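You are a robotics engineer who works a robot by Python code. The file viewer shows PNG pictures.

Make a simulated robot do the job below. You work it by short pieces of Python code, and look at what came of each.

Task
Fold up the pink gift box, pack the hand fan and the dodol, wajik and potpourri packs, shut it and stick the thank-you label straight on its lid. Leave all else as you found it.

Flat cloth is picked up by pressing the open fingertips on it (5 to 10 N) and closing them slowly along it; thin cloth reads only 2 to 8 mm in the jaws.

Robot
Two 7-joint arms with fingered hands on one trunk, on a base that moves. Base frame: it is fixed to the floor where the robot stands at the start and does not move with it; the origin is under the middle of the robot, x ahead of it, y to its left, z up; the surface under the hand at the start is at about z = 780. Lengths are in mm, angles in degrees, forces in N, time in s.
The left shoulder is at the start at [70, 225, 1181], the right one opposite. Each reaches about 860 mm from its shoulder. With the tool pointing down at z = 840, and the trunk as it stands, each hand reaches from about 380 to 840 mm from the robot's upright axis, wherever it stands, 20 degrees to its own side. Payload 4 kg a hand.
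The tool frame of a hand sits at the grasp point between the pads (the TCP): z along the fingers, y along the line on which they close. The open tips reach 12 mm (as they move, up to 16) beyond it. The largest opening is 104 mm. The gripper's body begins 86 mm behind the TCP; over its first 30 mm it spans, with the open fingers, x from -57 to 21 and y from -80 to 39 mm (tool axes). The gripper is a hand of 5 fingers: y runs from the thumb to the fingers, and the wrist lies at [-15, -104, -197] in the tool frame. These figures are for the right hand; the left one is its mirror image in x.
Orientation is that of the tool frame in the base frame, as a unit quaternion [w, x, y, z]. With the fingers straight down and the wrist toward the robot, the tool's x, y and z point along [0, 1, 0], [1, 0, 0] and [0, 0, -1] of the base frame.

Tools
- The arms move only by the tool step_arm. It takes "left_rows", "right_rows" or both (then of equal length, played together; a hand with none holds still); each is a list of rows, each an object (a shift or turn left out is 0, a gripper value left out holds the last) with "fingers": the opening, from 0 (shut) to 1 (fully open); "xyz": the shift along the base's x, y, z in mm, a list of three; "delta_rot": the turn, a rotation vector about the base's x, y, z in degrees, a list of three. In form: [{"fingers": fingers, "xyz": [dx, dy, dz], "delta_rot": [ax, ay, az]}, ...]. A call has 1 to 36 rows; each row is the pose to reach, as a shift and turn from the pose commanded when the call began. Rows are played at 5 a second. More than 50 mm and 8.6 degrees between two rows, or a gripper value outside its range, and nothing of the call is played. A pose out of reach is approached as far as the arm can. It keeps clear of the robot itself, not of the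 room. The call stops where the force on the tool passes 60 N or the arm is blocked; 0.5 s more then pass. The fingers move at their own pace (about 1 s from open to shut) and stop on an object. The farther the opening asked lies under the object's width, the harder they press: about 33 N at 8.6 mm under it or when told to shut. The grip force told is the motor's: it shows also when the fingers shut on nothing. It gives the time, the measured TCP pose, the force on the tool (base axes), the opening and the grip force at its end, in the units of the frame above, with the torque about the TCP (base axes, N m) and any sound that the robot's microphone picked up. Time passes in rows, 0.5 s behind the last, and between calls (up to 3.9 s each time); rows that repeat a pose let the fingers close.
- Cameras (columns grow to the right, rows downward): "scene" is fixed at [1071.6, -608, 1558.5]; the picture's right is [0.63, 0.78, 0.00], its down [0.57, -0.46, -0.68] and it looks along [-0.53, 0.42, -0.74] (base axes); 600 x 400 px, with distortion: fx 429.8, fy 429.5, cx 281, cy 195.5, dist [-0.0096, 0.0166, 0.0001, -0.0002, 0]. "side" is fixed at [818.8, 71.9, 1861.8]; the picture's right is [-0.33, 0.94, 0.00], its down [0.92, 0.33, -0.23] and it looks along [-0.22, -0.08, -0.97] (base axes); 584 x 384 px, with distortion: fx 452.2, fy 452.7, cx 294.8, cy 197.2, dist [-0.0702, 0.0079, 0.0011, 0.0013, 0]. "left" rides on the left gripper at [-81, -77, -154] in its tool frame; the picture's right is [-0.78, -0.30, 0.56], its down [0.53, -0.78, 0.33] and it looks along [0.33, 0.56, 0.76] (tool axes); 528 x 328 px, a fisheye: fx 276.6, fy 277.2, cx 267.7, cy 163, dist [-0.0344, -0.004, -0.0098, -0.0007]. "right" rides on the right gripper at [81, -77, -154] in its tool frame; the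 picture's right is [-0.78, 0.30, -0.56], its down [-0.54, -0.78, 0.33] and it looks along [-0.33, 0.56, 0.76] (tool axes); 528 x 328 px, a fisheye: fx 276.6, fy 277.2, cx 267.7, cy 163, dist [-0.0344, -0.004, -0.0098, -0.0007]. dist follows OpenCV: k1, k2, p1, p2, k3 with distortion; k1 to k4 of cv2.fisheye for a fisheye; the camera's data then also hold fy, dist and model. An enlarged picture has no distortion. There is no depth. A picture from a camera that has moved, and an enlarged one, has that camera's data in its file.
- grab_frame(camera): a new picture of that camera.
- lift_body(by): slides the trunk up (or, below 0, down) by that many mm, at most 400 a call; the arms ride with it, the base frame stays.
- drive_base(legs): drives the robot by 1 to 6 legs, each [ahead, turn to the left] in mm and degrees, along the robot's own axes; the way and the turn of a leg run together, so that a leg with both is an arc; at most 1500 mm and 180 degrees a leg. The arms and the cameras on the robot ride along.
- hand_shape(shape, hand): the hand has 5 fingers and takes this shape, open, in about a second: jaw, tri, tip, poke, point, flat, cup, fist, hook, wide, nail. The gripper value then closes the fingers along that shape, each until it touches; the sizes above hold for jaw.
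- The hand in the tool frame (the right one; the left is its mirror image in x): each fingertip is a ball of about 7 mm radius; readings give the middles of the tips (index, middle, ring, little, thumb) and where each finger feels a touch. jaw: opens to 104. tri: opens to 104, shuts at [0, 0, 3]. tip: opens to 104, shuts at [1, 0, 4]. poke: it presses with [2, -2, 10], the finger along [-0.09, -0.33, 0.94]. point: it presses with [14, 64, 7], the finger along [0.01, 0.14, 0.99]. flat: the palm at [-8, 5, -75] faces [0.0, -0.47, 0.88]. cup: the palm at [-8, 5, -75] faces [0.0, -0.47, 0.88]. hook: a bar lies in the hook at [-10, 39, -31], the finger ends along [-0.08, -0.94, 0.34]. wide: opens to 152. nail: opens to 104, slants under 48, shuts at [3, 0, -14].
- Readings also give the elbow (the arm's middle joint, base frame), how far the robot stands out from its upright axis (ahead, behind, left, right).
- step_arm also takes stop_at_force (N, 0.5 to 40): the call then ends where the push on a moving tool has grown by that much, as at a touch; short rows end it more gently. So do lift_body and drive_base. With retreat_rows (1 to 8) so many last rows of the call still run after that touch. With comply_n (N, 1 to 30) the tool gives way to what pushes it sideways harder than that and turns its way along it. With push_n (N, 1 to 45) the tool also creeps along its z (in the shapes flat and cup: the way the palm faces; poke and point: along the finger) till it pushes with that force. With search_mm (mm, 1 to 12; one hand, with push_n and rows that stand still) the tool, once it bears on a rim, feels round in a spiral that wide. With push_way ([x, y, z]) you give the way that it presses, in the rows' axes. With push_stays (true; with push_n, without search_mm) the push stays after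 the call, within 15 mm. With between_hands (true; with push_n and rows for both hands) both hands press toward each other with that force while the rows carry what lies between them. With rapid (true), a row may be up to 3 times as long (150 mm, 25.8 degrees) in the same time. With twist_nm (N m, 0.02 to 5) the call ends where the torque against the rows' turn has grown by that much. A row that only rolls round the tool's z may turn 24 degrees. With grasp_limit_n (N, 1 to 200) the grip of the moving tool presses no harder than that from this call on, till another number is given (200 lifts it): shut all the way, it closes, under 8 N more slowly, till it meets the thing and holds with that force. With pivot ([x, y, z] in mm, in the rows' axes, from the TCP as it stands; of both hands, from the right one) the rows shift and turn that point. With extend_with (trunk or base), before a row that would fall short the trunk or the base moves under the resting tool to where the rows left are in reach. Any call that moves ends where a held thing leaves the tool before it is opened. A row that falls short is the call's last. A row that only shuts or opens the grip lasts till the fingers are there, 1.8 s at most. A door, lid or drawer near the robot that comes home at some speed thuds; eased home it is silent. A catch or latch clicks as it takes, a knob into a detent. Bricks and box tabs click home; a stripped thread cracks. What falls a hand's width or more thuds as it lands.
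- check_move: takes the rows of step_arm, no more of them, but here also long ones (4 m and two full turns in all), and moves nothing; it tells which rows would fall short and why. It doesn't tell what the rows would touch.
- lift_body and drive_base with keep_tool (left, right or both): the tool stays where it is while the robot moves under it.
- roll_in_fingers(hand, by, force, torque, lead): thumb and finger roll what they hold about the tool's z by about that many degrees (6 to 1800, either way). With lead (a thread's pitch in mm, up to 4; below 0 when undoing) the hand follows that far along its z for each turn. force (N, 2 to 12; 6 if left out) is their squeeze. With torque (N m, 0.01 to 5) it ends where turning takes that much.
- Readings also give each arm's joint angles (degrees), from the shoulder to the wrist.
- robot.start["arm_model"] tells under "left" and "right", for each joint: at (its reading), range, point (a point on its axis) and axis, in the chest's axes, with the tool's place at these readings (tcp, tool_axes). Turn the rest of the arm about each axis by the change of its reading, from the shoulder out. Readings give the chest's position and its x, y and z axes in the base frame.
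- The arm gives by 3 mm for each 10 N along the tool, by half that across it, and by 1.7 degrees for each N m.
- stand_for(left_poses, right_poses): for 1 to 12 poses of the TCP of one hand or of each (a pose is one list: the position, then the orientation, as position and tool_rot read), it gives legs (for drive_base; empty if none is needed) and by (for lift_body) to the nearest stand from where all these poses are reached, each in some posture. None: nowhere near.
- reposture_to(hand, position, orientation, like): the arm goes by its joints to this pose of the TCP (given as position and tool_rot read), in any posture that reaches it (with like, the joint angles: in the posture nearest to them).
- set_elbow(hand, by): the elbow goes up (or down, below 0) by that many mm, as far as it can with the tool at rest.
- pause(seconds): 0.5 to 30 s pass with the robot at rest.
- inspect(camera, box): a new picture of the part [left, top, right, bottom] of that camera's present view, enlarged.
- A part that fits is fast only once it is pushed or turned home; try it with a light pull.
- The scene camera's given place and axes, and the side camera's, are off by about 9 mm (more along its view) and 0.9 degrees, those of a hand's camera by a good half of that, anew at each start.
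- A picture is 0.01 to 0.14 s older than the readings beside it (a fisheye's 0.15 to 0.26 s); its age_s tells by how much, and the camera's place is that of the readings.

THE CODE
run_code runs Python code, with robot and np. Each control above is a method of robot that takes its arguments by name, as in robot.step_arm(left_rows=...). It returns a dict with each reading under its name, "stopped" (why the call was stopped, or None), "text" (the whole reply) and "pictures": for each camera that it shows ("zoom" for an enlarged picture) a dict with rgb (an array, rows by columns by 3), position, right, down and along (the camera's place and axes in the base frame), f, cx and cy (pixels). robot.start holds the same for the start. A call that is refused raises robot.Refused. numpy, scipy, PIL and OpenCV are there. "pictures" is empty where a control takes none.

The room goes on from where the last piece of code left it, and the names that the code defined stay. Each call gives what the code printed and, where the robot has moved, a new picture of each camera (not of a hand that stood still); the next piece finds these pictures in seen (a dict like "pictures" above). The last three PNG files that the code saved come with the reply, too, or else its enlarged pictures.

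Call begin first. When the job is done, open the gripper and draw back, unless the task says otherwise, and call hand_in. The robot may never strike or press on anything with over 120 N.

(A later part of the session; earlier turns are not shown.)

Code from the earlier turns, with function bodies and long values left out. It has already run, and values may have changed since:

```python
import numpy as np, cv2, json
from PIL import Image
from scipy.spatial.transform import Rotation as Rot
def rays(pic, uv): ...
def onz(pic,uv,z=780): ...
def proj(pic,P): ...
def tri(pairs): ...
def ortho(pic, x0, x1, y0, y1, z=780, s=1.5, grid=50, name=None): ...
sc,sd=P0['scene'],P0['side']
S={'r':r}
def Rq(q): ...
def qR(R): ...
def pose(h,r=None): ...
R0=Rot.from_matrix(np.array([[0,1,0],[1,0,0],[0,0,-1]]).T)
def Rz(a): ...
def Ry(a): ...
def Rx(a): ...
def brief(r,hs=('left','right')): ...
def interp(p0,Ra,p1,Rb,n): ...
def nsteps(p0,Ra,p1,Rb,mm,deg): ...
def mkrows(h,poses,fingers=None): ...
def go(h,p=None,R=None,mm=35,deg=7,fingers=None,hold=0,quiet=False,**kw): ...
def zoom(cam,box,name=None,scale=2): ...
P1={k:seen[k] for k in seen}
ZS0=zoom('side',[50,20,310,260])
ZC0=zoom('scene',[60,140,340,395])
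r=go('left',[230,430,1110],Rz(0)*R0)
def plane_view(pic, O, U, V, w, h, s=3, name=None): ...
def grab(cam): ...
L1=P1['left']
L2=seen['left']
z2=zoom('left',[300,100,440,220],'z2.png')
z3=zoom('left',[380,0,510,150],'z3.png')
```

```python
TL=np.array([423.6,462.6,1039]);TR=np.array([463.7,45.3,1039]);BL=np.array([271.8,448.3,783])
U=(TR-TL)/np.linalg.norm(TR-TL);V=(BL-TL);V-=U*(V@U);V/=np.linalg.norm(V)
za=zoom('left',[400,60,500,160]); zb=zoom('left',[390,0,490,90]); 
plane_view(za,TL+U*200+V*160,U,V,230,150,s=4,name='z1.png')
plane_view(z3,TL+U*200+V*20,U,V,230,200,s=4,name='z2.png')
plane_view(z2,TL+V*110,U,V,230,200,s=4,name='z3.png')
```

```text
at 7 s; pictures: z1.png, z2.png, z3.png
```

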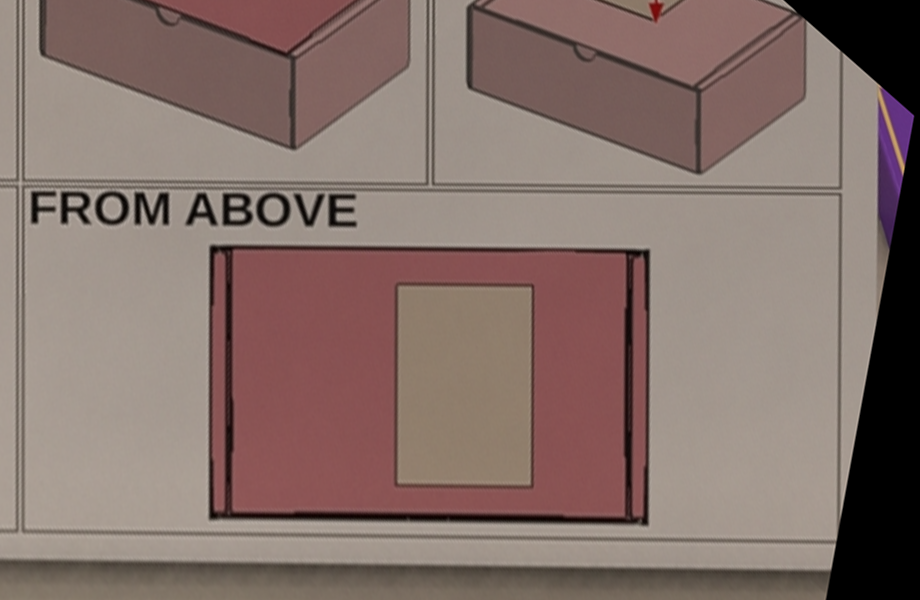

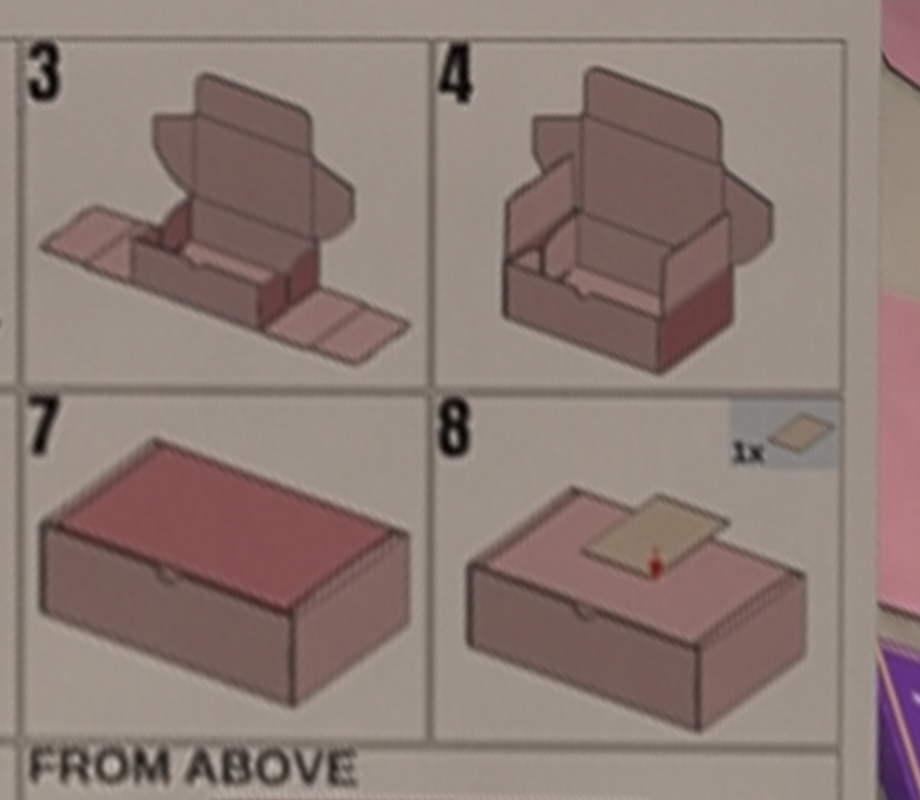

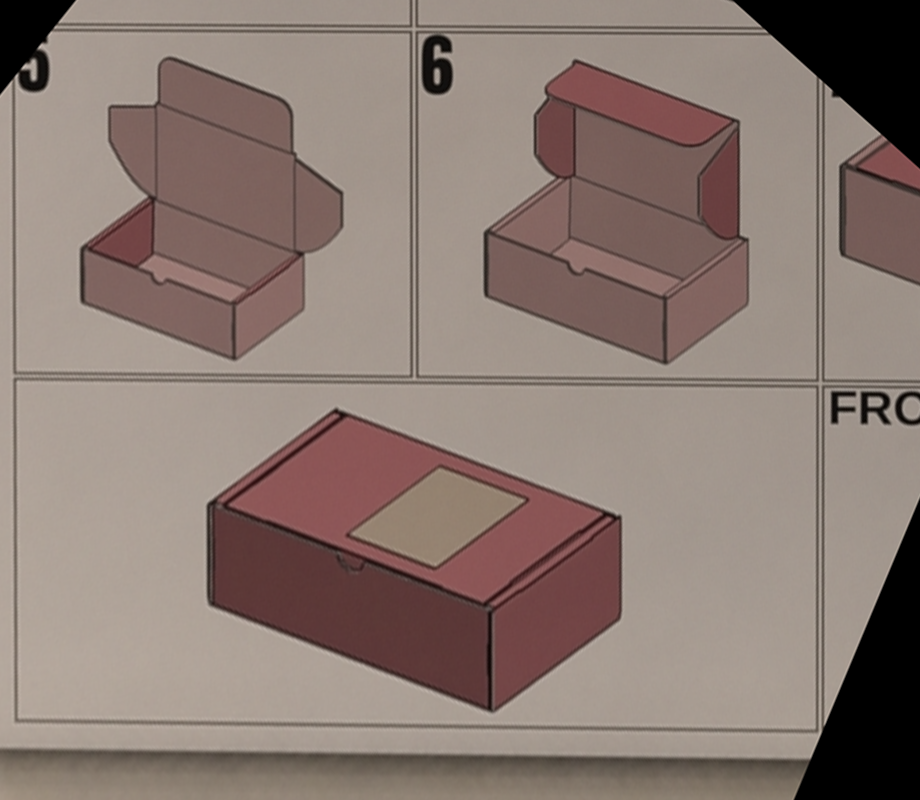

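```python
ortho(ZS0,220,880,-700,-20,s=1.6,name='o1.png',z=782)
ortho(ZC0,220,880,-700,-20,s=1.6,name='o2.png',z=782)
```

```text
at 7 s; pictures: o1.png, o2.png
```

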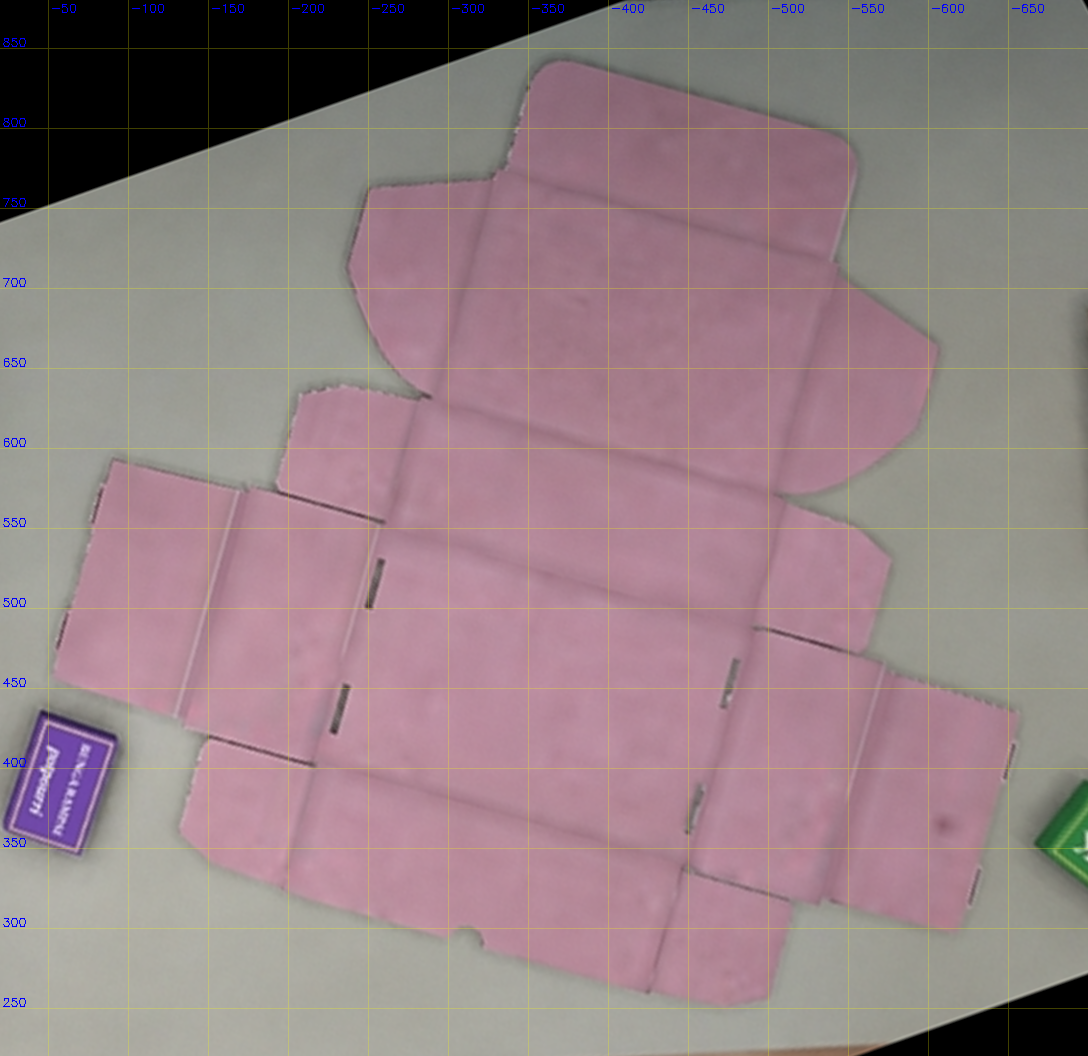

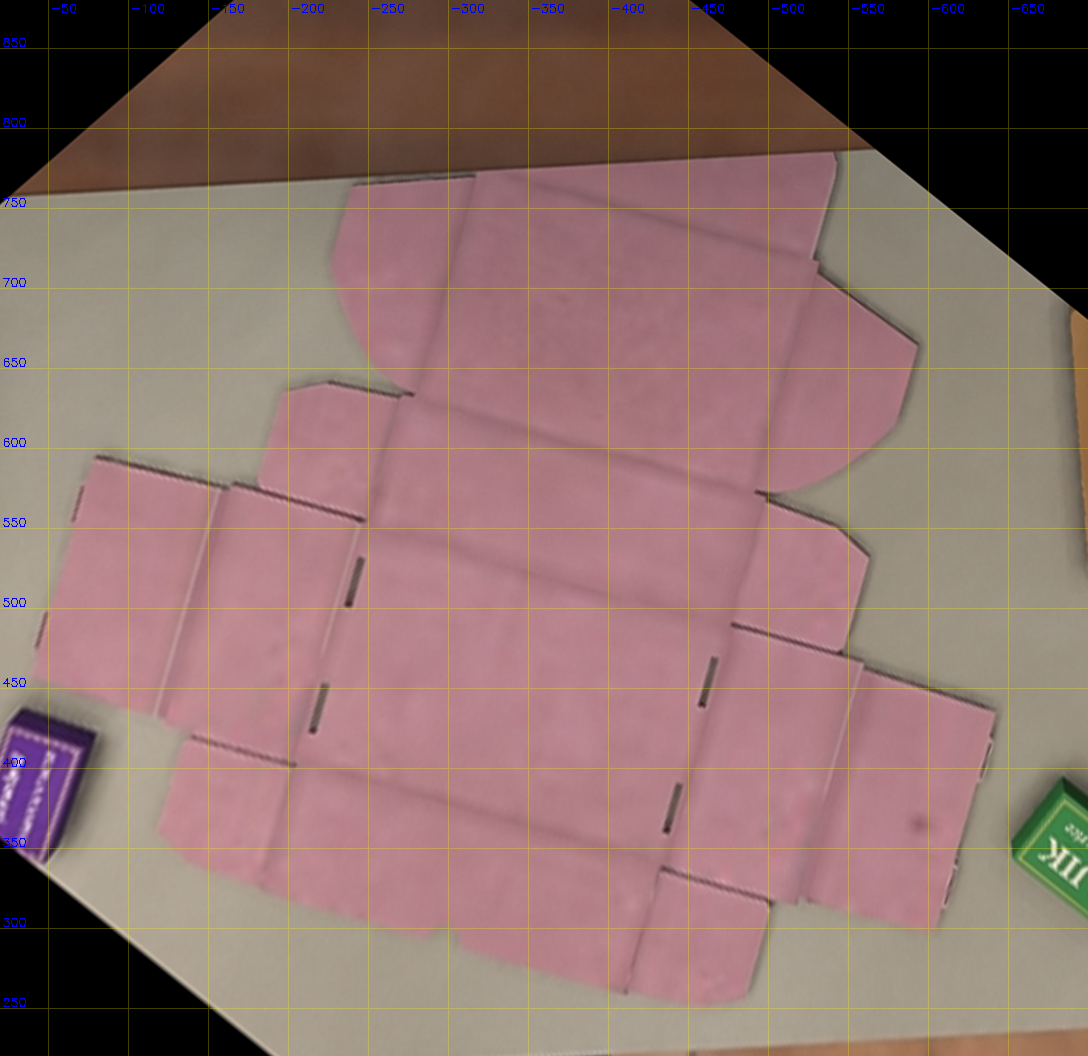

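```python
print(onz(P1['scene'],[(47,107),(120,100),(123,65),(20,195)],0))
r=go('left',[200,230,1170],R0)
r=robot.drive_base(legs=[[0,-45],[285,0],[0,29.6]]);brief(r)
print(r['robot x, y, heading'],r['chest position'],r['chest axes'])
```

```text
[[-1.51003064e+03 -3.62386311e+02  0.00000000e+00]
 [-1.30010671e+03  1.53735635e+01  0.00000000e+00]
 [-1.67243759e+03  2.06927203e+02  0.00000000e+00]
 [-8.56013773e+02 -7.12992885e+02  2.27373675e-13]]
t 9.0 stopped=None
 left p=[199.1, 230.0, 1171.8] q=[-0.001, 0.708, 0.706, 0.001] F=[-0.2, 0.3, -0.5] M=[0.03, 0.02, -0.01] w=103.7 gf=0.1
   j=[45.0, 43.9, -27.8, 126.0, 44.1, -105.0, 44.3] el=[-47.1, 445.8, 1182.3]
  * left joints allow a turn about the tool's z of: [220.0, -130.0]
t 14.5 stopped=None
 left p=[450.1, -115.8, 1169.5] q=[0.0, 0.799, 0.601, 0.002] F=[0.4, 0.4, -0.2] M=[-0.01, 0.02, -0.02] w=103.7 gf=0.0
   j=[44.8, 43.9, -27.7, 126.1, 44.1, -104.9, 44.3] el=[272.2, 160.8, 1177.8]
 right p=[267.2, -558.9, 1144.3] q=[-0.001, 0.797, 0.604, -0.001] F=[-0.3, 0.0, 0.0] M=[0.01, 0.0, 0.0] w=103.4 gf=0.1
   j=[48.5, 65.8, -42.6, 137.0, 52.5, -88.9, 58.9] el=[-51.5, -751.9, 1252.1]
[-91.7, -199.0, -15.4] [-92.7, -200.7, 1339.4] [[0.9625, -0.2714, -0.0004], [0.2714, 0.9625, 0.0008], [0.0001, -0.0009, 1.0]]
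at 15 s; pictures: scene, right, left, side
```

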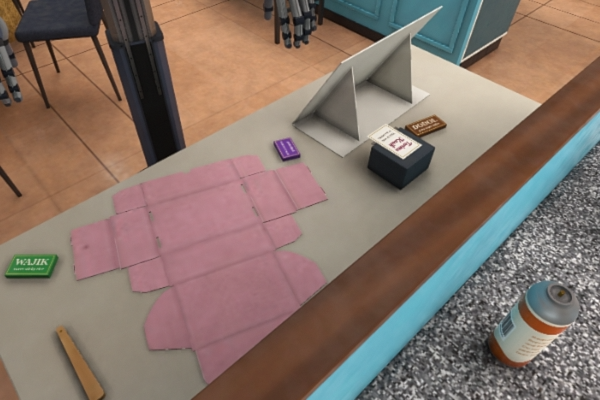

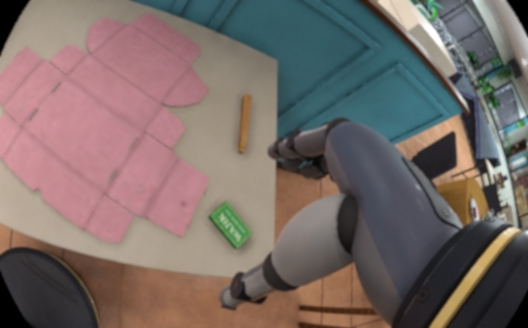

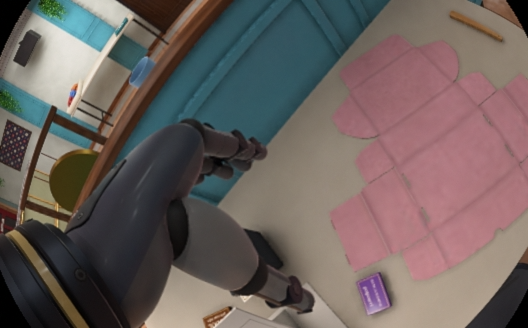

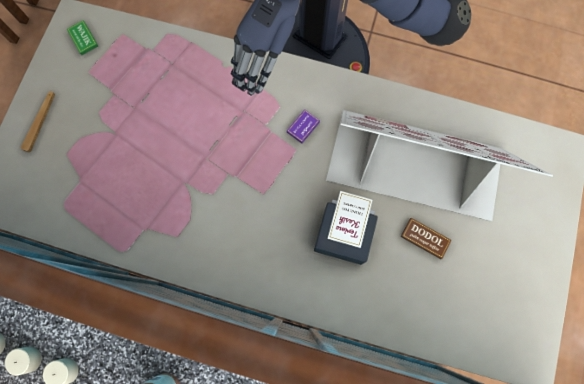

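```python
TH=-15.5
RB=Rz(TH)
C0=np.array([445,-349,0.])
def B(u,v,z): return C0+RB.apply([u,v,0])+np.array([0,0,z])
def toB(p):
    q=RB.inv().apply(np.array(p,float)-C0); return np.round(q,1)
r=go('right',B(0,-100,930),RB*R0)
r=robot.hand_shape(shape='nail',hand='right');brief(r,('right',));print(r['right_fingertips'])
for f in (0.45,0.25,0.0,0.4):
    r=go('right',fingers=f,hold=4,quiet=True);print(f,r['right_grip_width'],r['right_fingertips'])
pic=grab('scene');c=proj(pic,pose('right')[0])[0]
zoom('scene',[c[0]-50,c[1]-60,c[0]+50,c[1]+25],'z1.png')
zoom('right',[200,120,360,280],'z2.png')
```

```text
t 16.9 stopped=None
 right p=[418.0, -447.3, 930.7] q=[0.0, 0.797, 0.604, -0.002] F=[0.2, -0.4, -0.1] M=[-0.02, -0.02, -0.01] w=103.8 gf=0.1
   j=[41.8, 28.9, -63.7, 97.8, 17.5, -74.2, 61.2] el=[71.7, -631.0, 1124.2]
  * right joints allow a turn about the tool's z of: [70.0, -170.0]
t 17.8 stopped=None
 right p=[418.0, -447.4, 930.6] q=[0.0, 0.797, 0.603, 0.0] F=[0.8, -0.5, 0.6] M=[-0.02, -0.03, 0.0] w=97.7 gf=0.0
   j=[41.8, 29.0, -63.7, 97.9, 17.4, -74.2, 61.3] el=[71.7, -631.0, 1124.2]
[[0.1, 58.9, 1.5], [-8.9, -3.7, -41.5], [-24.6, -7.0, -52.4], [-37.4, -9.2, -56.9], [0.5, -58.4, 1.7]]
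0.45 47.1 [[0.9, 30.8, -14.3], [-8.5, -3.3, -47.2], [-25.0, -7.0, -54.9], [-37.2, -7.3, -61.2], [0.5, -31.0, -15.1]]
0.25 26.7 [[2.3, 21.1, -13.6], [-8.7, -3.8, -46.9], [-25.0, -7.0, -54.9], [-37.3, -8.6, -62.1], [1.8, -20.3, -14.6]]
0.0 0.1 [[4.0, 3.0, -13.9], [-9.1, -3.7, -53.7], [-24.3, -7.5, -59.8], [-36.4, -8.0, -66.6], [2.8, -6.3, -14.4]]
0.4 42.2 [[0.8, 27.0, -14.5], [-7.9, -3.6, -47.1], [-24.7, -6.8, -55.8], [-36.8, -8.4, -61.8], [1.1, -29.1, -14.8]]
at 26 s; pictures: scene, right, side, z1.png, z2.png
```

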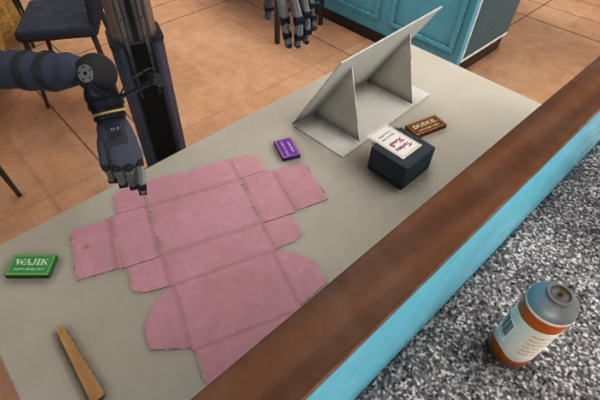

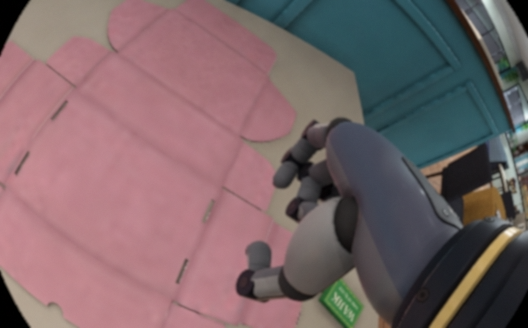

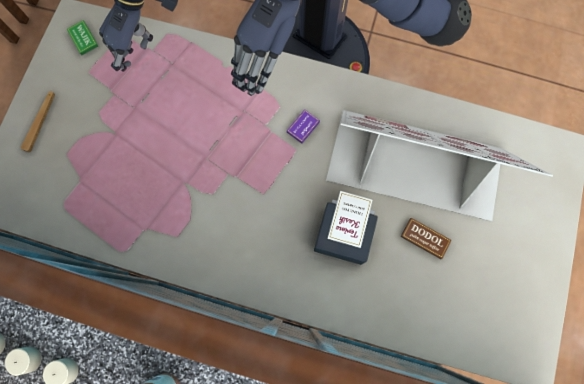

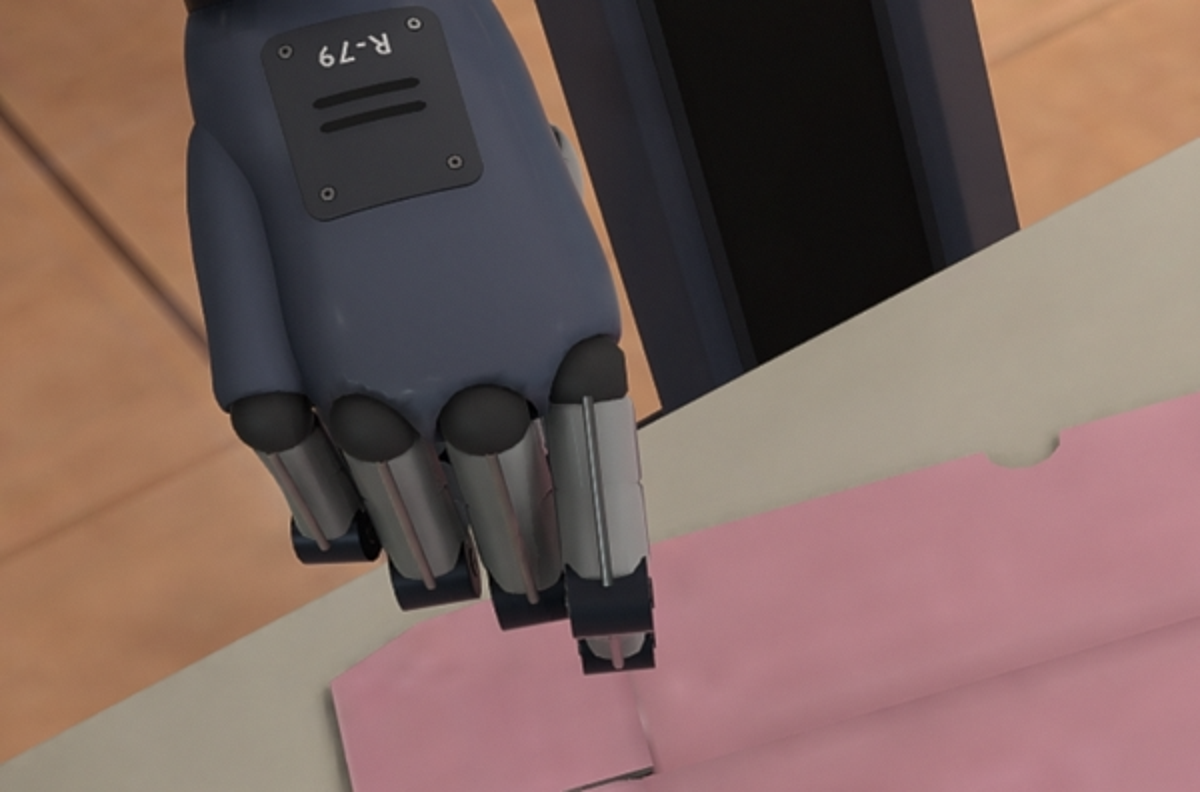

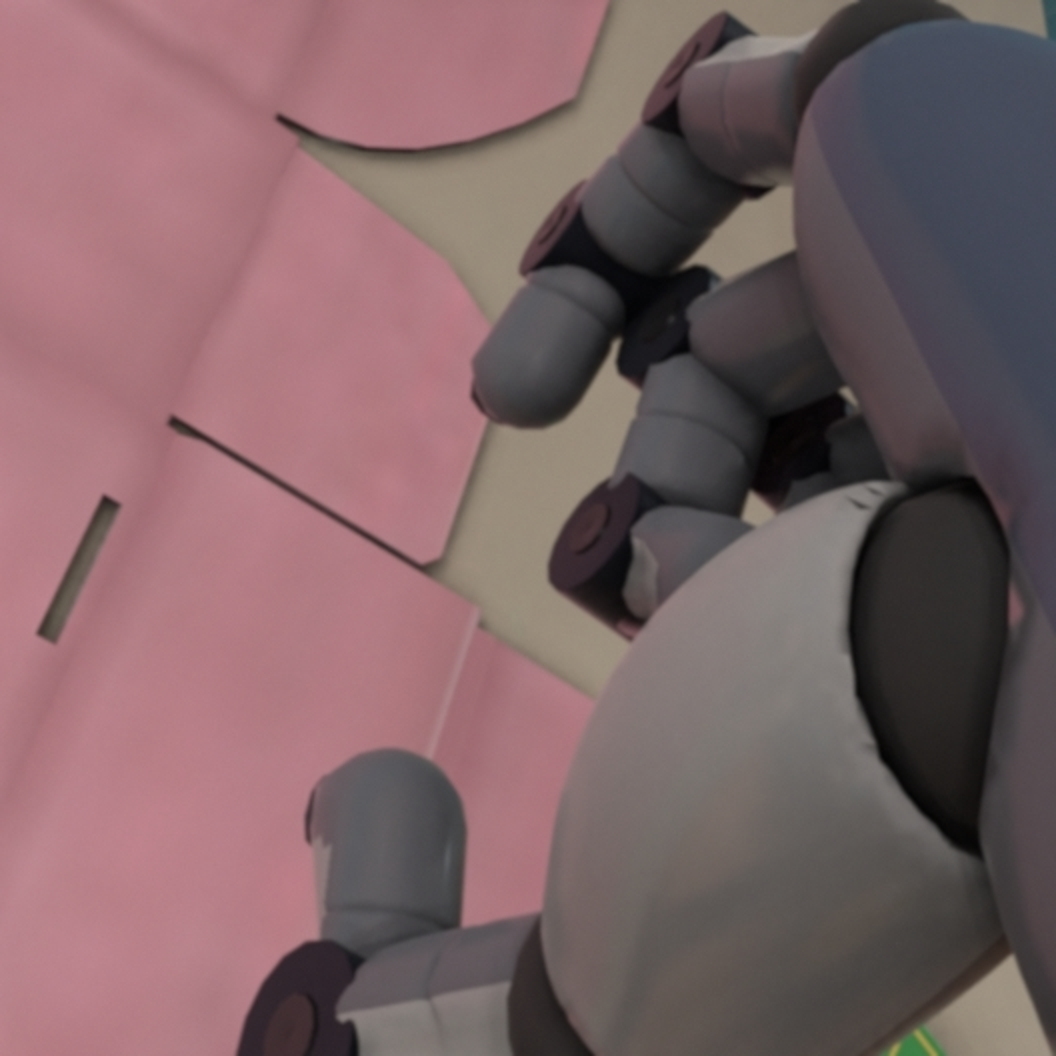

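```python
import time
VIEWS=[]
def snap(h):
    robot.pause(seconds=0.5)
    p=grab(h)
    r=robot.pause(seconds=0.5); S['r']=r
    z=zoom(h,[20,0,330,328] if h=='right' else [230,0,520,328])
    VIEWS.append((h,p,z,pose(h)))
    return p,z
ims=[]
for (u,v,z,yaw,tilt) in [(0,-100,930,0,0),(60,-200,1000,0,0),(-40,-180,960,25,0),(120,-120,1020,-25,0),(0,-230,950,10,-20),(-50,-150,1050,0,0)]:
    R=RB*Rz(yaw)*Ry(tilt)*R0
    go('right',B(u,v,z),R,quiet=True); p,zz=snap('right'); ims.append(p['rgb']); print(np.round(pose('right')[0]-B(u,v,z),1))
go('right',B(-50,-300,1050),RB*R0,quiet=True)
for (u,v,z,yaw,tilt) in [(0,200,1080,0,0),(60,150,1000,0,0),(-40,130,960,-25,0),(120,120,1020,25,0),(0,100,930,0,0),(0,180,980,-10,-20)]:
    R=RB*Rz(yaw)*Ry(tilt)*R0
    go('left',B(u,v,z),R,quiet=True); p,zz=snap('left'); ims.append(p['rgb']); print(np.round(pose('left')[0]-B(u,v,z),1),S['r']['left_elbow'])
Image.fromarray(np.vstack([np.hstack(ims[i*3:i*3+3]) for i in range(4)])).save('m.png')
```

```text
[-0.8  1.1  0. ]
[0.7 0.9 0.1]
[ 0.9 -1.2  0.1]
[ 1.1  1.1 -0.3]
[-3.4 -2.6 -1.5]
[3.3 3.4 3.5]
[-2.8 -0.5 -3.1] [265.6, 130.8, 1145.1]
[0.5 2.4 2.4] [275.4, 70.4, 1119.9]
[-0.6 -1.5  1.7] [231.4, 137.2, 1113.1]
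[ 2.2 -2.3 -1.1] [301.4, -32.8, 1142.0]
[-0.4  2.5 -2.1] [231.3, 62.6, 1083.2]
[-0.3 -2.1  1.6] [197.0, 179.7, 1111.4]
at 57 s; pictures: scene, right, left, side, m.png
```

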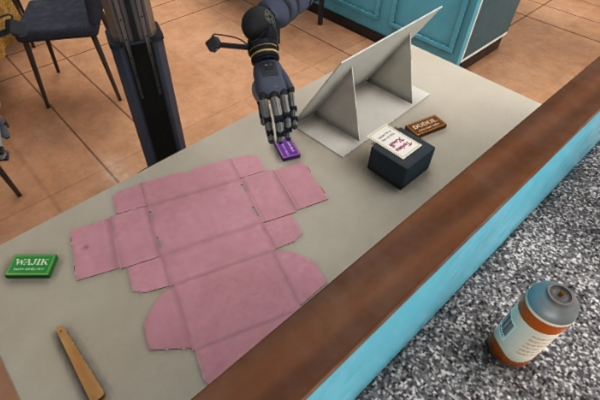

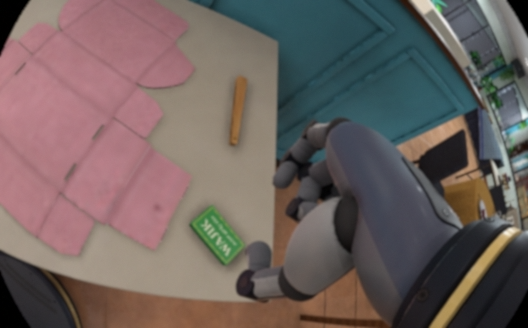

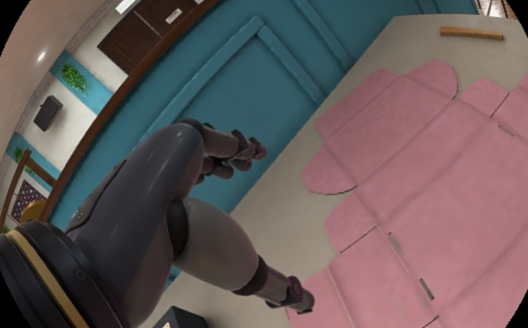

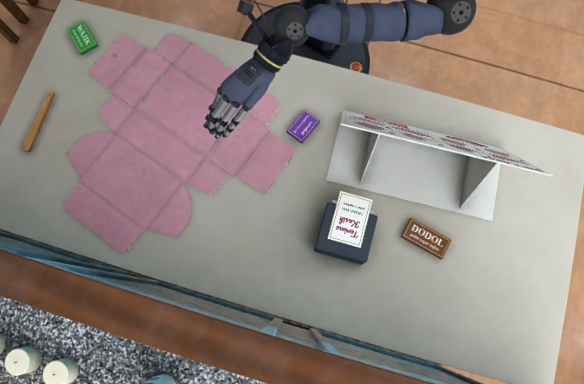

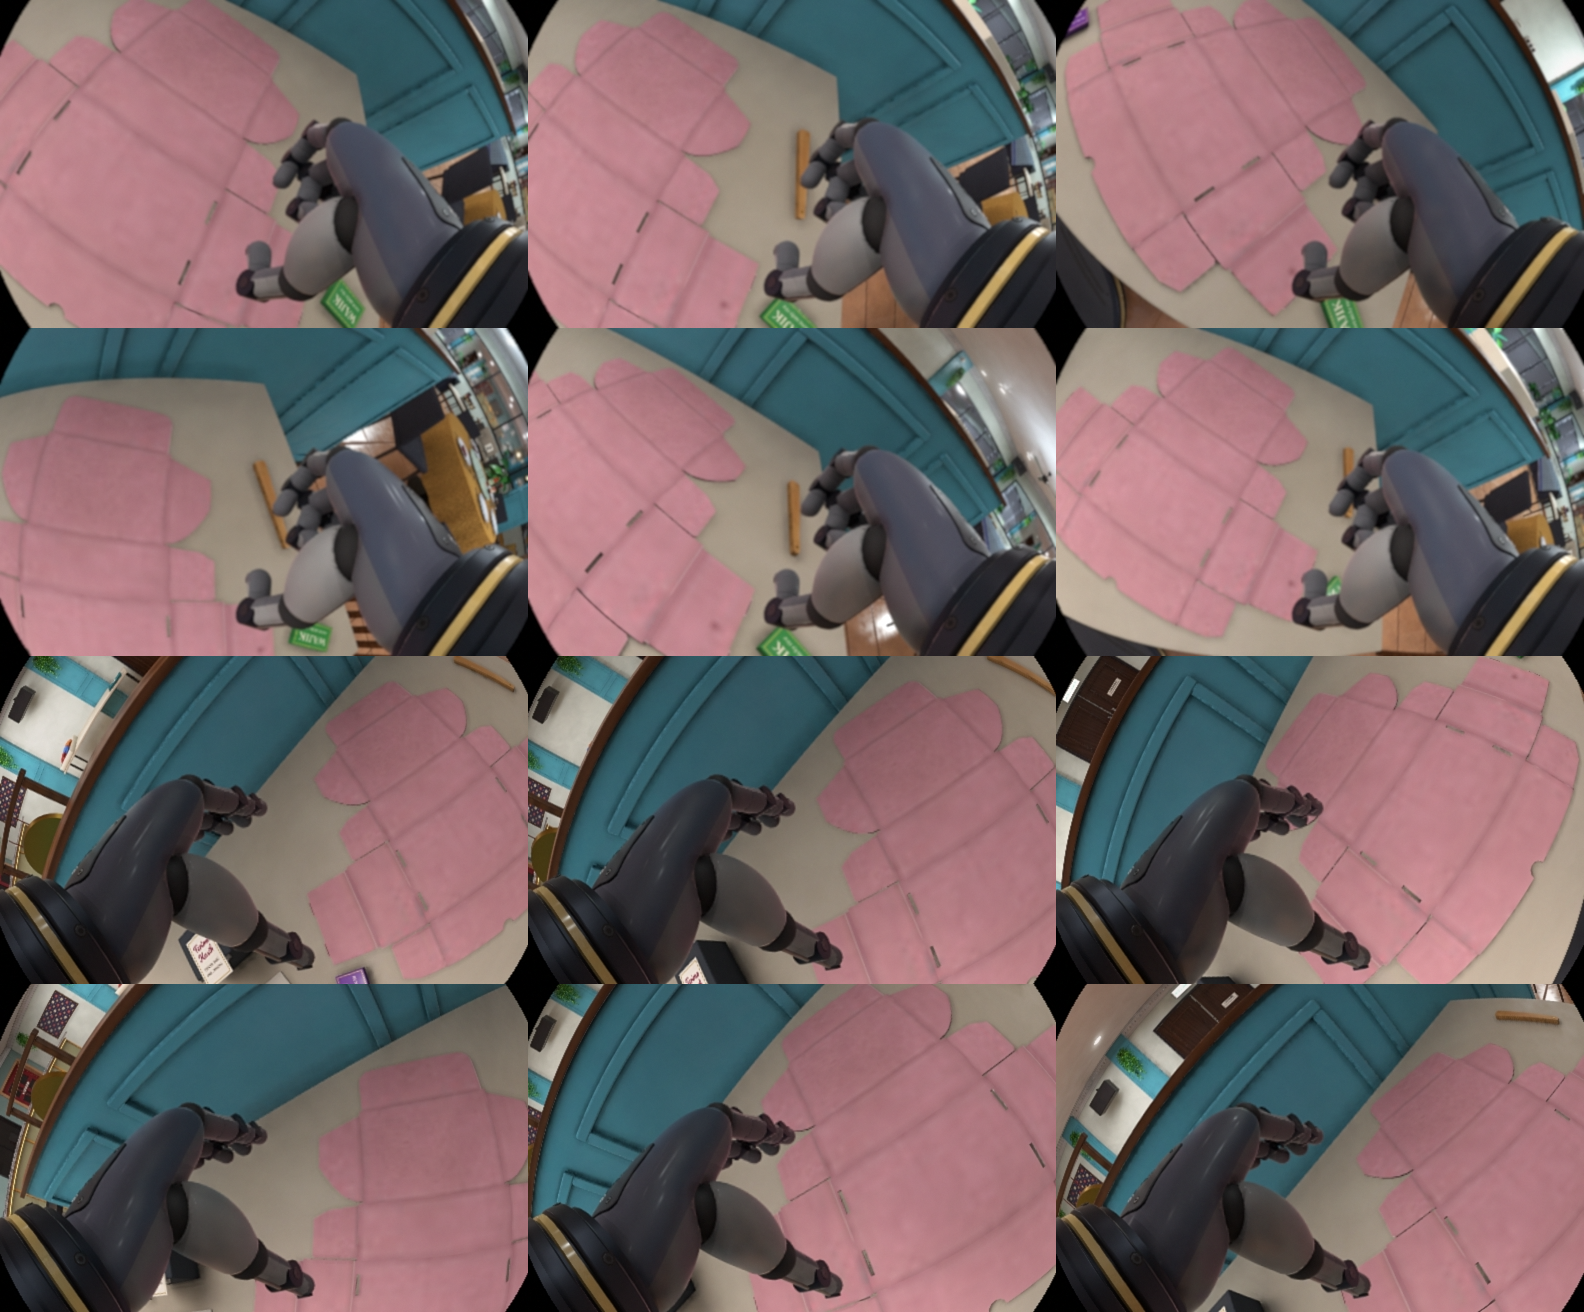

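```python
from scipy.optimize import least_squares
def pinkness(im):
    f=im.astype(np.float32); return (f[...,0]-f[...,1])/(f.sum(2)/3+10)
X0,X1,Y0,Y1,SS=200,900,-720,0,2.0
def orth(pic): return ortho(pic,X0,X1,Y0,Y1,z=782,s=SS,grid=0)
def o2px(x,y): return (Y1-y)*SS-.5,(X1-x)*SS-.5
def px2o(c,r): return X1-(r+.5)/SS, Y1-(c+.5)/SS
ref=pinkness(orth(ZS0))
def o1(c,r): return (880-r/1.6,-20-c/1.6)
FE=[o1(*p) for p in [(545,65),(850,155),(505,175),(835,265),(370,188),(938,345),(430,397),(785,497),(300,395),(890,560),(112,460),(55,680),(1020,712),(958,932),(180,832),(770,995),(465,933),(375,584),(340,709),(730,683),(695,808),(278,490),(865,655),(205,738),(792,900)]]
allv=[('side',ZS0),('scene',ZC0)]+[(h,z) for h,p,z,_ in VIEWS]
OBS=[]
for vi,(h,pic) in enumerate(allv):
    im=orth(pic); pk=pinkness(im); valid=(im.sum(2)>0)
    n=0
    for fi,(x,y) in enumerate(FE):
        c,r_=o2px(x,y);c=int(round(c));r_=int(round(r_));w=36;m=44
        T=ref[r_-w:r_+w+1,c-w:c+w+1]
        if r_-w-m<0 or c-w-m<0 or r_+w+m+1>pk.shape[0] or c+w+m+1>pk.shape[1]: continue
        Wn=pk[r_-w-m:r_+w+m+1,c-w-m:c+w+m+1]
        res=cv2.matchTemplate(Wn,T,cv2.TM_CCOEFF_NORMED)
        _,mx,_,loc=cv2.minMaxLoc(res)
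        cc,rr=c+loc[0]-m,r_+loc[1]-m
        if mx<(0.93 if not 17<=fi<=20 else 0.7) or min(loc)==0 or max(loc)==2*m or not valid[rr-w:rr+w,cc-w:cc+w].all(): continue
        xx,yy=px2o(cc,rr)
        d=np.array([xx,yy,782])-pic['position']; d/=np.linalg.norm(d)
        OBS.append((vi,fi,d));n+=1
    print(vi,h,n)
cams=['side','scene','left','right']
def camM(pic): return np.stack([pic['right'],pic['down'],pic['along']],1)
def resid(x):
    cp=x[:24].reshape(4,6); pts=x[24:].reshape(-1,3); out=[]
    for vi,fi,d in OBS:
        h,pic=allv[vi];k=cams.index(h);M=camM(pic)
        pos=pic['position']+M@cp[k,:3]; dd=M@Rot.from_rotvec(np.radians(cp[k,3:])).apply(M.T@d)
        out.append(np.cross(pts[fi]-pos,dd))
    out=list(np.concatenate(out))
    out+=list((cp[:,:3]/np.array([6,6,3.5,3.5])[:,None]).ravel())+list((cp[:,3:]/np.array([.6,.6,.35,.35])[:,None]).ravel())
    out+=list((pts[:,2]-pts[:,2].mean())/1.0)
    out+=list(((pts[:,:2]-np.array(FE))/100).ravel())
    return np.array(out)
x0=np.concatenate([np.zeros(24),np.array([[x,y,782] for x,y in FE]).ravel()])
sol=least_squares(resid,x0,loss='soft_l1')
print(np.round(sol.x[:24].reshape(4,6),2)); PTS=sol.x[24:].reshape(-1,3);print(np.round(PTS,1))
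rs=np.linalg.norm(resid(sol.x)[:3*len(OBS)].reshape(-1,3),axis=1)
for vi in range(len(allv)): print(vi,np.round(np.median([r for r,o in zip(rs,OBS) if o[0]==vi] or [0]),2),end='; ')
```

```text
0 side 24
1 scene 21
2 right 19
3 right 17
4 right 21
5 right 18
6 right 14
7 right 20
8 left 20
9 left 20
10 left 21
11 left 19
12 left 19
13 left 18
[[ 3.22  2.96 -2.22 -0.11  0.46  0.25]
 [-1.47 -7.66  3.35 -0.34  0.1   0.11]
 [-1.05 -2.69 -0.76 -0.04 -0.63 -0.08]
 [ 3.25 -3.04 -6.96 -0.11  0.06  0.11]]
[[ 838.6 -347.8  782.8]
 [ 781.1 -536.   784. ]
 [ 769.7 -322.9  782.5]
 [ 712.7 -527.5  782.8]
 [ 762.8 -238.8  783.2]
 [ 662.9 -590.7  783.9]
 [ 631.4 -275.8  782.1]
 [ 567.4 -498.   782. ]
 [ 633.2 -193.9  782.7]
 [ 528.9 -560.6  783.2]
 [ 593.4  -77.4  781.9]
 [ 455.8  -40.7  782.6]
 [ 434.2 -640.2  783.3]
 [ 296.6 -601.6  783.1]
 [ 360.  -117.8  782.6]
 [ 257.7 -484.3  782.9]
 [ 296.6 -295.3  782.4]
 [ 514.2 -240.2  781.7]
 [ 436.6 -217.9  782.2]
 [ 452.8 -460.4  782.7]
 [ 374.3 -438.1  782.4]
 [ 573.9 -180.6  782.2]
 [ 469.6 -544.9  782.8]
 [ 419.4 -134.1  782.5]
 [ 317.  -498.8  782.6]]
0 0.31; 1 0.32; 2 0.96; 3 0.73; 4 1.02; 5 0.63; 6 1.61; 7 1.1; 8 0.35; 9 1.46; 10 0.42; 11 0.58; 12 1.06; 13 0.61;
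at 57 s; pictures: none, as the robot has not moved
```

```python
cp=sol.x[:24].reshape(4,6)
CORR={}
for k,h in enumerate(cams):
    pic=[p for hh,p in allv if hh==h][0]; M=camM(pic)
    dt=M@cp[k,:3]; rv=M@np.radians(cp[k,3:])
    if h in('left','right'):
        Rt=[v for v in VIEWS if v[0]==h][0][3][1]
        dt=Rt.inv().apply(dt); rv=Rt.inv().apply(rv)
        v=[v for v in VIEWS if v[0]==h][0]; print(h,np.round(v[1]['along'],3),np.round(v[2]['along'],3))
    CORR[h]=(dt,rv)
def fix(pic,h,Rt=None):
    dt,rv=CORR[h]
    if h in('left','right'):
        Rt=Rt if Rt is not None else pose(h)[1]; dt=Rt.apply(dt); rv=Rt.apply(rv)
    q=dict(pic); R=Rot.from_rotvec(rv)
    q['position']=pic['position']+dt
    for a in('right','down','along'): q[a]=R.apply(pic[a])
    return q
def grab(cam): return fix(robot.grab_frame(camera=cam)['pictures'][cam],cam)
def zoom(cam,box,name=None,scale=2):
    z=robot.inspect(camera=cam,box=[int(b) for b in box])['pictures']['zoom']
    if name:
        im=Image.fromarray(z['rgb']); im.resize((int(im.width*scale),int(im.height*scale)),Image.BICUBIC).save(name)
    return fix(z,cam)
def orthoB(pic,u0,u1,v0,v1,z=782.5,s=1.6,grid=20,name=None):
    im=plane_view(pic,B(u1,v1,z),RB.apply([0,-1,0]),RB.apply([-1,0,0]),v1-v0,u1-u0,s=s)
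    im=np.ascontiguousarray(im);H,W=im.shape[:2]
    if grid:
        ov=im.copy()
        for x in range(int(np.ceil(u0/grid))*grid,int(u1)+1,grid):
            r=int(round((u1-x)*s-.5));cv2.line(ov,(0,r),(W,r),(255,255,0) if x else (0,255,0),1)
        for y in range(int(np.ceil(v0/grid))*grid,int(v1)+1,grid):
            c=int(round((v1-y)*s-.5));cv2.line(ov,(c,0),(c,H),(255,255,0) if y else (0,255,0),1)
        im=cv2.addWeighted(im,0.78,ov,0.22,0)
        st=grid*int(np.ceil(45/(grid*s)))
        for x in range(int(np.ceil(u0/st))*st,int(u1)+1,st): cv2.putText(im,str(x),(2,int((u1-x)*s)+4),0,0.4,(0,0,255),1)
        for y in range(int(np.ceil(v0/st))*st,int(v1)+1,st): cv2.putText(im,str(y),(int((v1-y)*s)-12,12),0,0.4,(0,0,255),1)
    if name: Image.fromarray(im).save(name)
    return im
sl=PTS[17:21]; C0=np.array([*sl[:,:2].mean(0),0]); d=(sl[0]+sl[1]-sl[2]-sl[3]); TH=np.degrees(np.arctan2(-d[0],d[1])); RB=Rz(TH); print(C0,TH)
print(np.array([toB(p) for p in PTS]))
orthoB(fix(ZS0,'side'),-200,420,-320,320,name='o1.png',s=1.8)
```

```text
left [ 0.627  0.172 -0.76 ] [ 0.627  0.172 -0.76 ]
right [ 0.447 -0.47  -0.761] [ 0.447 -0.47  -0.761]
[ 444.49242563 -339.13232715    0.        ] -15.68823615215087
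[[ 381.8   98.3  782.8]
 [ 377.3  -98.5  784. ]
 [ 308.7  103.5  782.5]
 [ 309.2 -108.8  782.8]
 [ 279.3  182.7  783.2]
 [ 278.3 -183.2  783.9]
 [ 162.8  111.5  782.1]
 [ 161.3 -119.7  782. ]
 [ 142.4  190.8  782.7]
 [ 141.1 -190.4  783.2]
 [  72.6  292.2  781.9]
 [ -69.8  290.4  782.6]
 [  71.5 -292.7  783.3]
 [ -71.5 -292.6  783.1]
 [-141.1  190.2  782.6]
 [-140.5 -190.3  782.9]
 [-154.3    2.2  782.4]
 [  40.3  114.1  781.7]
 [ -40.3  114.6  782.2]
 [  40.8 -114.5  782.7]
 [ -40.8 -114.2  782.4]
 [  81.7  187.6  782.2]
 [  79.8 -191.3  782.8]
 [ -79.6  190.6  782.5]
 [ -79.6 -188.2  782.6]]
at 57 s; pictures: o1.png
```

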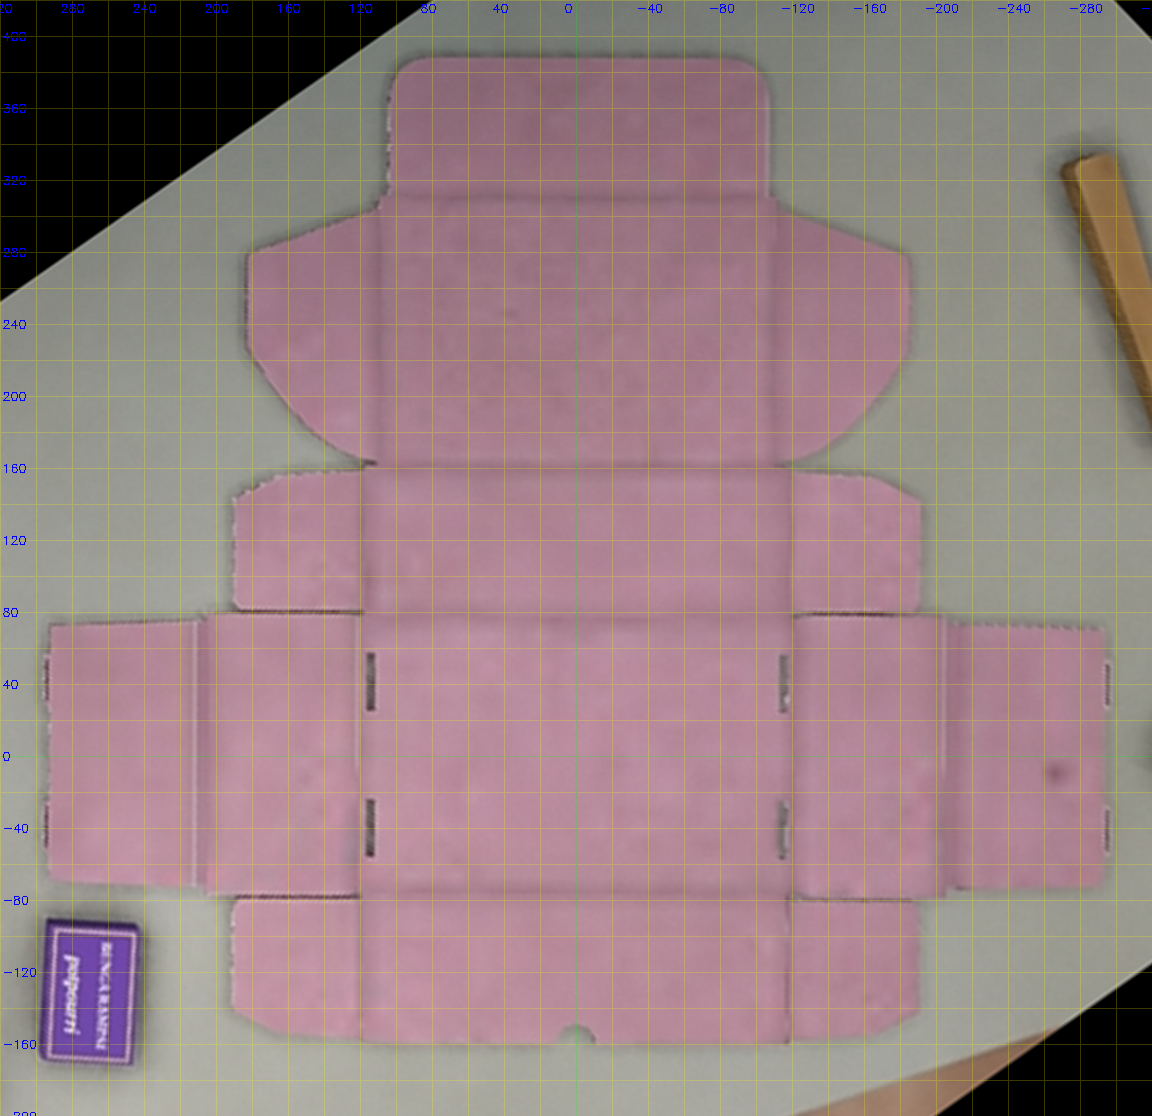

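```python
r=robot.hand_shape(shape='poke',hand='left');brief(r,('left',));print(r['left_fingertips'])
def tips(h,r=None):
    r=r or S['r'];p,R=pose(h,r); return p+R.apply(np.array(r[h+'_fingertips']))
def touch(h,dz=-30,f=2.0,step=2.0,quiet=True,d=None):
    p,R=pose(h); d=np.array([0,0,dz]) if d is None else np.array(d,float)
    r=go(h,p+d,mm=step,stop_at_force=f,quiet=quiet); return r
for (u,v) in [(125,240),(0,250),(0,165),(0,60),(-120,60)]:
    go('left',B(u,v,830),RB*R0,quiet=True)
    go('left',B(u,v,803),RB*R0,quiet=True)
    r=touch('left',-20,2.0,1.0)
    r=robot.pause(seconds=0.5);S['r']=r
    print((u,v),r['stopped'],toB(pose('left')[0]),toB(tips('left')[0]),r['left_wrist_force'],[l for l in r['text'].split('\n') if 'touch' in l or 'feel' in l])
    go('left',pose('left')[0]+[0,0,35],quiet=True)
```

```text
t 58.7 stopped=None
 left p=[492.7, -177.7, 981.6] q=[0.15, 0.834, 0.523, 0.093] F=[0.0, -0.3, 0.7] M=[-0.02, 0.01, 0.03] w=0.0 gf=0.1
   j=[22.1, 43.6, -44.1, 113.1, 6.2, -52.6, 49.9] el=[197.0, 179.7, 1111.4]
[[-0.7, 6.8, 5.1], [9.3, -2.6, -41.5], [24.2, -7.1, -51.9], [38.6, -9.2, -56.2], [-10.1, 0.7, -39.0]]
(125, 240) None [122.6 239.5 791.9] [123.4 237.3 788.8] [0.9, 0.9, 0.0] ['left_touch: [[-5.6, 2.5, 10.6], -, -, -, -]']
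(0, 250) None [-4.000e-01  2.503e+02  7.954e+02] [4.000e-01 2.480e+02 7.923e+02] [0.0, -0.6, 0.8] ['left_touch: [[-4.9, 4.1, 10.7], -, -, -, -]']
(0, 165) None [ -1.8 165.5 793.9] [ -1.7 163.  790.9] [-1.0, 0.5, 1.1] ['left_touch: [[-4.7, 2.8, 10.9], -, -, -, -]']
(0, 60) None [  1.3  58.6 793.9] [  1.   55.9 790.4] [-0.2, 0.0, 0.4] []
(-120, 60) None [-121.7   62.9  793. ] [-122.1   61.1  789.3] [-0.5, -0.4, 0.5] ['left_touch: [[-5.0, 4.2, 10.9], -, -, -, -]']
at 91 s; pictures: scene, left, side
```

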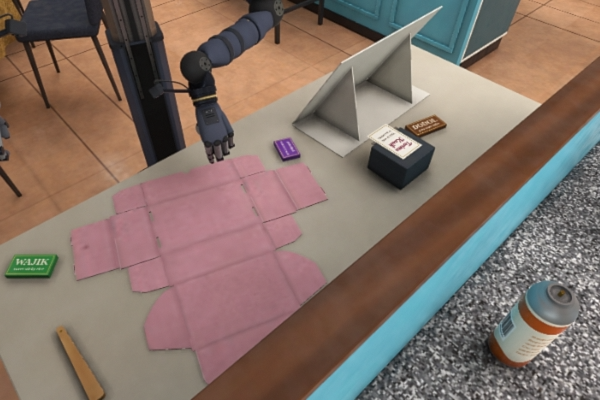

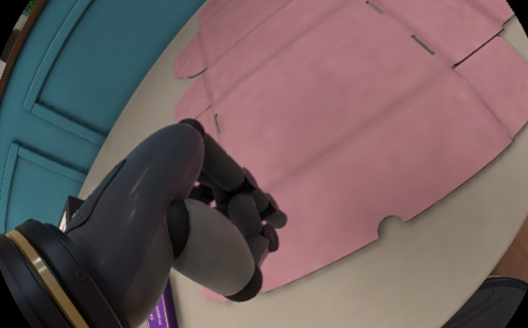

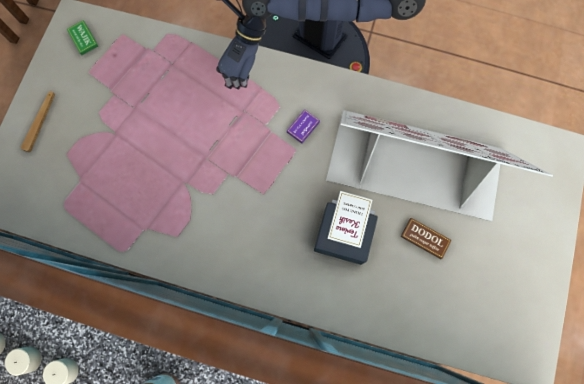

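```python
go('left',B(-20,260,1050),RB*R0,quiet=True)
def Rax(y,z):
    z=np.array(z,float);z/=np.linalg.norm(z);y=np.array(y,float);y-=z*(y@z);y/=np.linalg.norm(y)
    return Rot.from_matrix(np.stack([np.cross(y,z),y,z],1))
tp=np.array([560,-270,1120.])
vd=tp-sd['position'];vd/=np.linalg.norm(vd)
zz=np.array([0.7,0.7,0]);zz-=vd*(zz@vd);zz/=np.linalg.norm(zz)
Rp=Rax(np.cross(zz,-vd),zz);print(Rp.as_matrix())
print(robot.check_move(right_rows=mkrows('right',[(tp,Rp)]))['text'])
r=go('right',tp,Rp)
def profile(h='right',cam='side',y0=-110,y1=130,z0=-150,z1=30,s=3):
    p,R=pose(h); pic=grab(cam); M=R.as_matrix()
    c=proj(pic,[p+M@[0,a,b] for a in(y0,y1) for b in(z0,z1)])
    z=zoom(cam,[max(0,c[:,0].min()),max(0,c[:,1].min()),c[:,0].max(),c[:,1].max()])
    im=np.ascontiguousarray(plane_view(z,p+M@[0,y0,z0],M[:,1],M[:,2],y1-y0,z1-z0,s=s));ov=im.copy()
    for y in range(y0//10*10,y1,10): cv2.line(ov,(int((y-y0)*s),0),(int((y-y0)*s),im.shape[0]),(255,255,0) if y%50 else (255,0,0),1)
    for y in range(z0//10*10,z1,10): cv2.line(ov,(0,int((y-z0)*s)),(im.shape[1],int((y-z0)*s)),(255,255,0) if y%50 else (255,0,0),1)
    im=cv2.addWeighted(im,0.8,ov,0.2,0)
    for t in S['r'][h+'_fingertips']: cv2.circle(im,(int((t[1]-y0)*s),int((t[2]-z0)*s)),2,(0,255,0),-1)
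    return im
Image.fromarray(profile(y0=-70,y1=70,z0=-70,z1=20,s=8)).save('z1.png')
```

```text
[[ 0.30204715  0.7048987   0.64178294]
 [ 0.3990337  -0.7048987   0.58642129]
 [ 0.86575957  0.07896614 -0.49419098]]
every row is in reach
right fingertips at the last pose, as now bent (base frame): [[571.0, -298.0, 1130.0], [524.0, -298.0, 1136.0], [511.0, -308.0, 1125.0], [503.0, -315.0, 1118.0], [530.0, -258.0, 1126.0]]
t 97.2 stopped=None
 right p=[563.0, -270.9, 1118.0] q=[-0.16, 0.791, 0.349, 0.477] F=[0.7, 0.3, -0.5] M=[-0.04, 0.03, 0.0] w=42.2 gf=0.1
   j=[39.3, 2.9, -49.3, 90.0, -9.3, -55.9, 109.0] el=[125.9, -495.6, 1089.9]
  * right joints allow a turn about the tool's z of: [50.0, -350.0]
at 97 s; pictures: scene, right, left, side, z1.png
```

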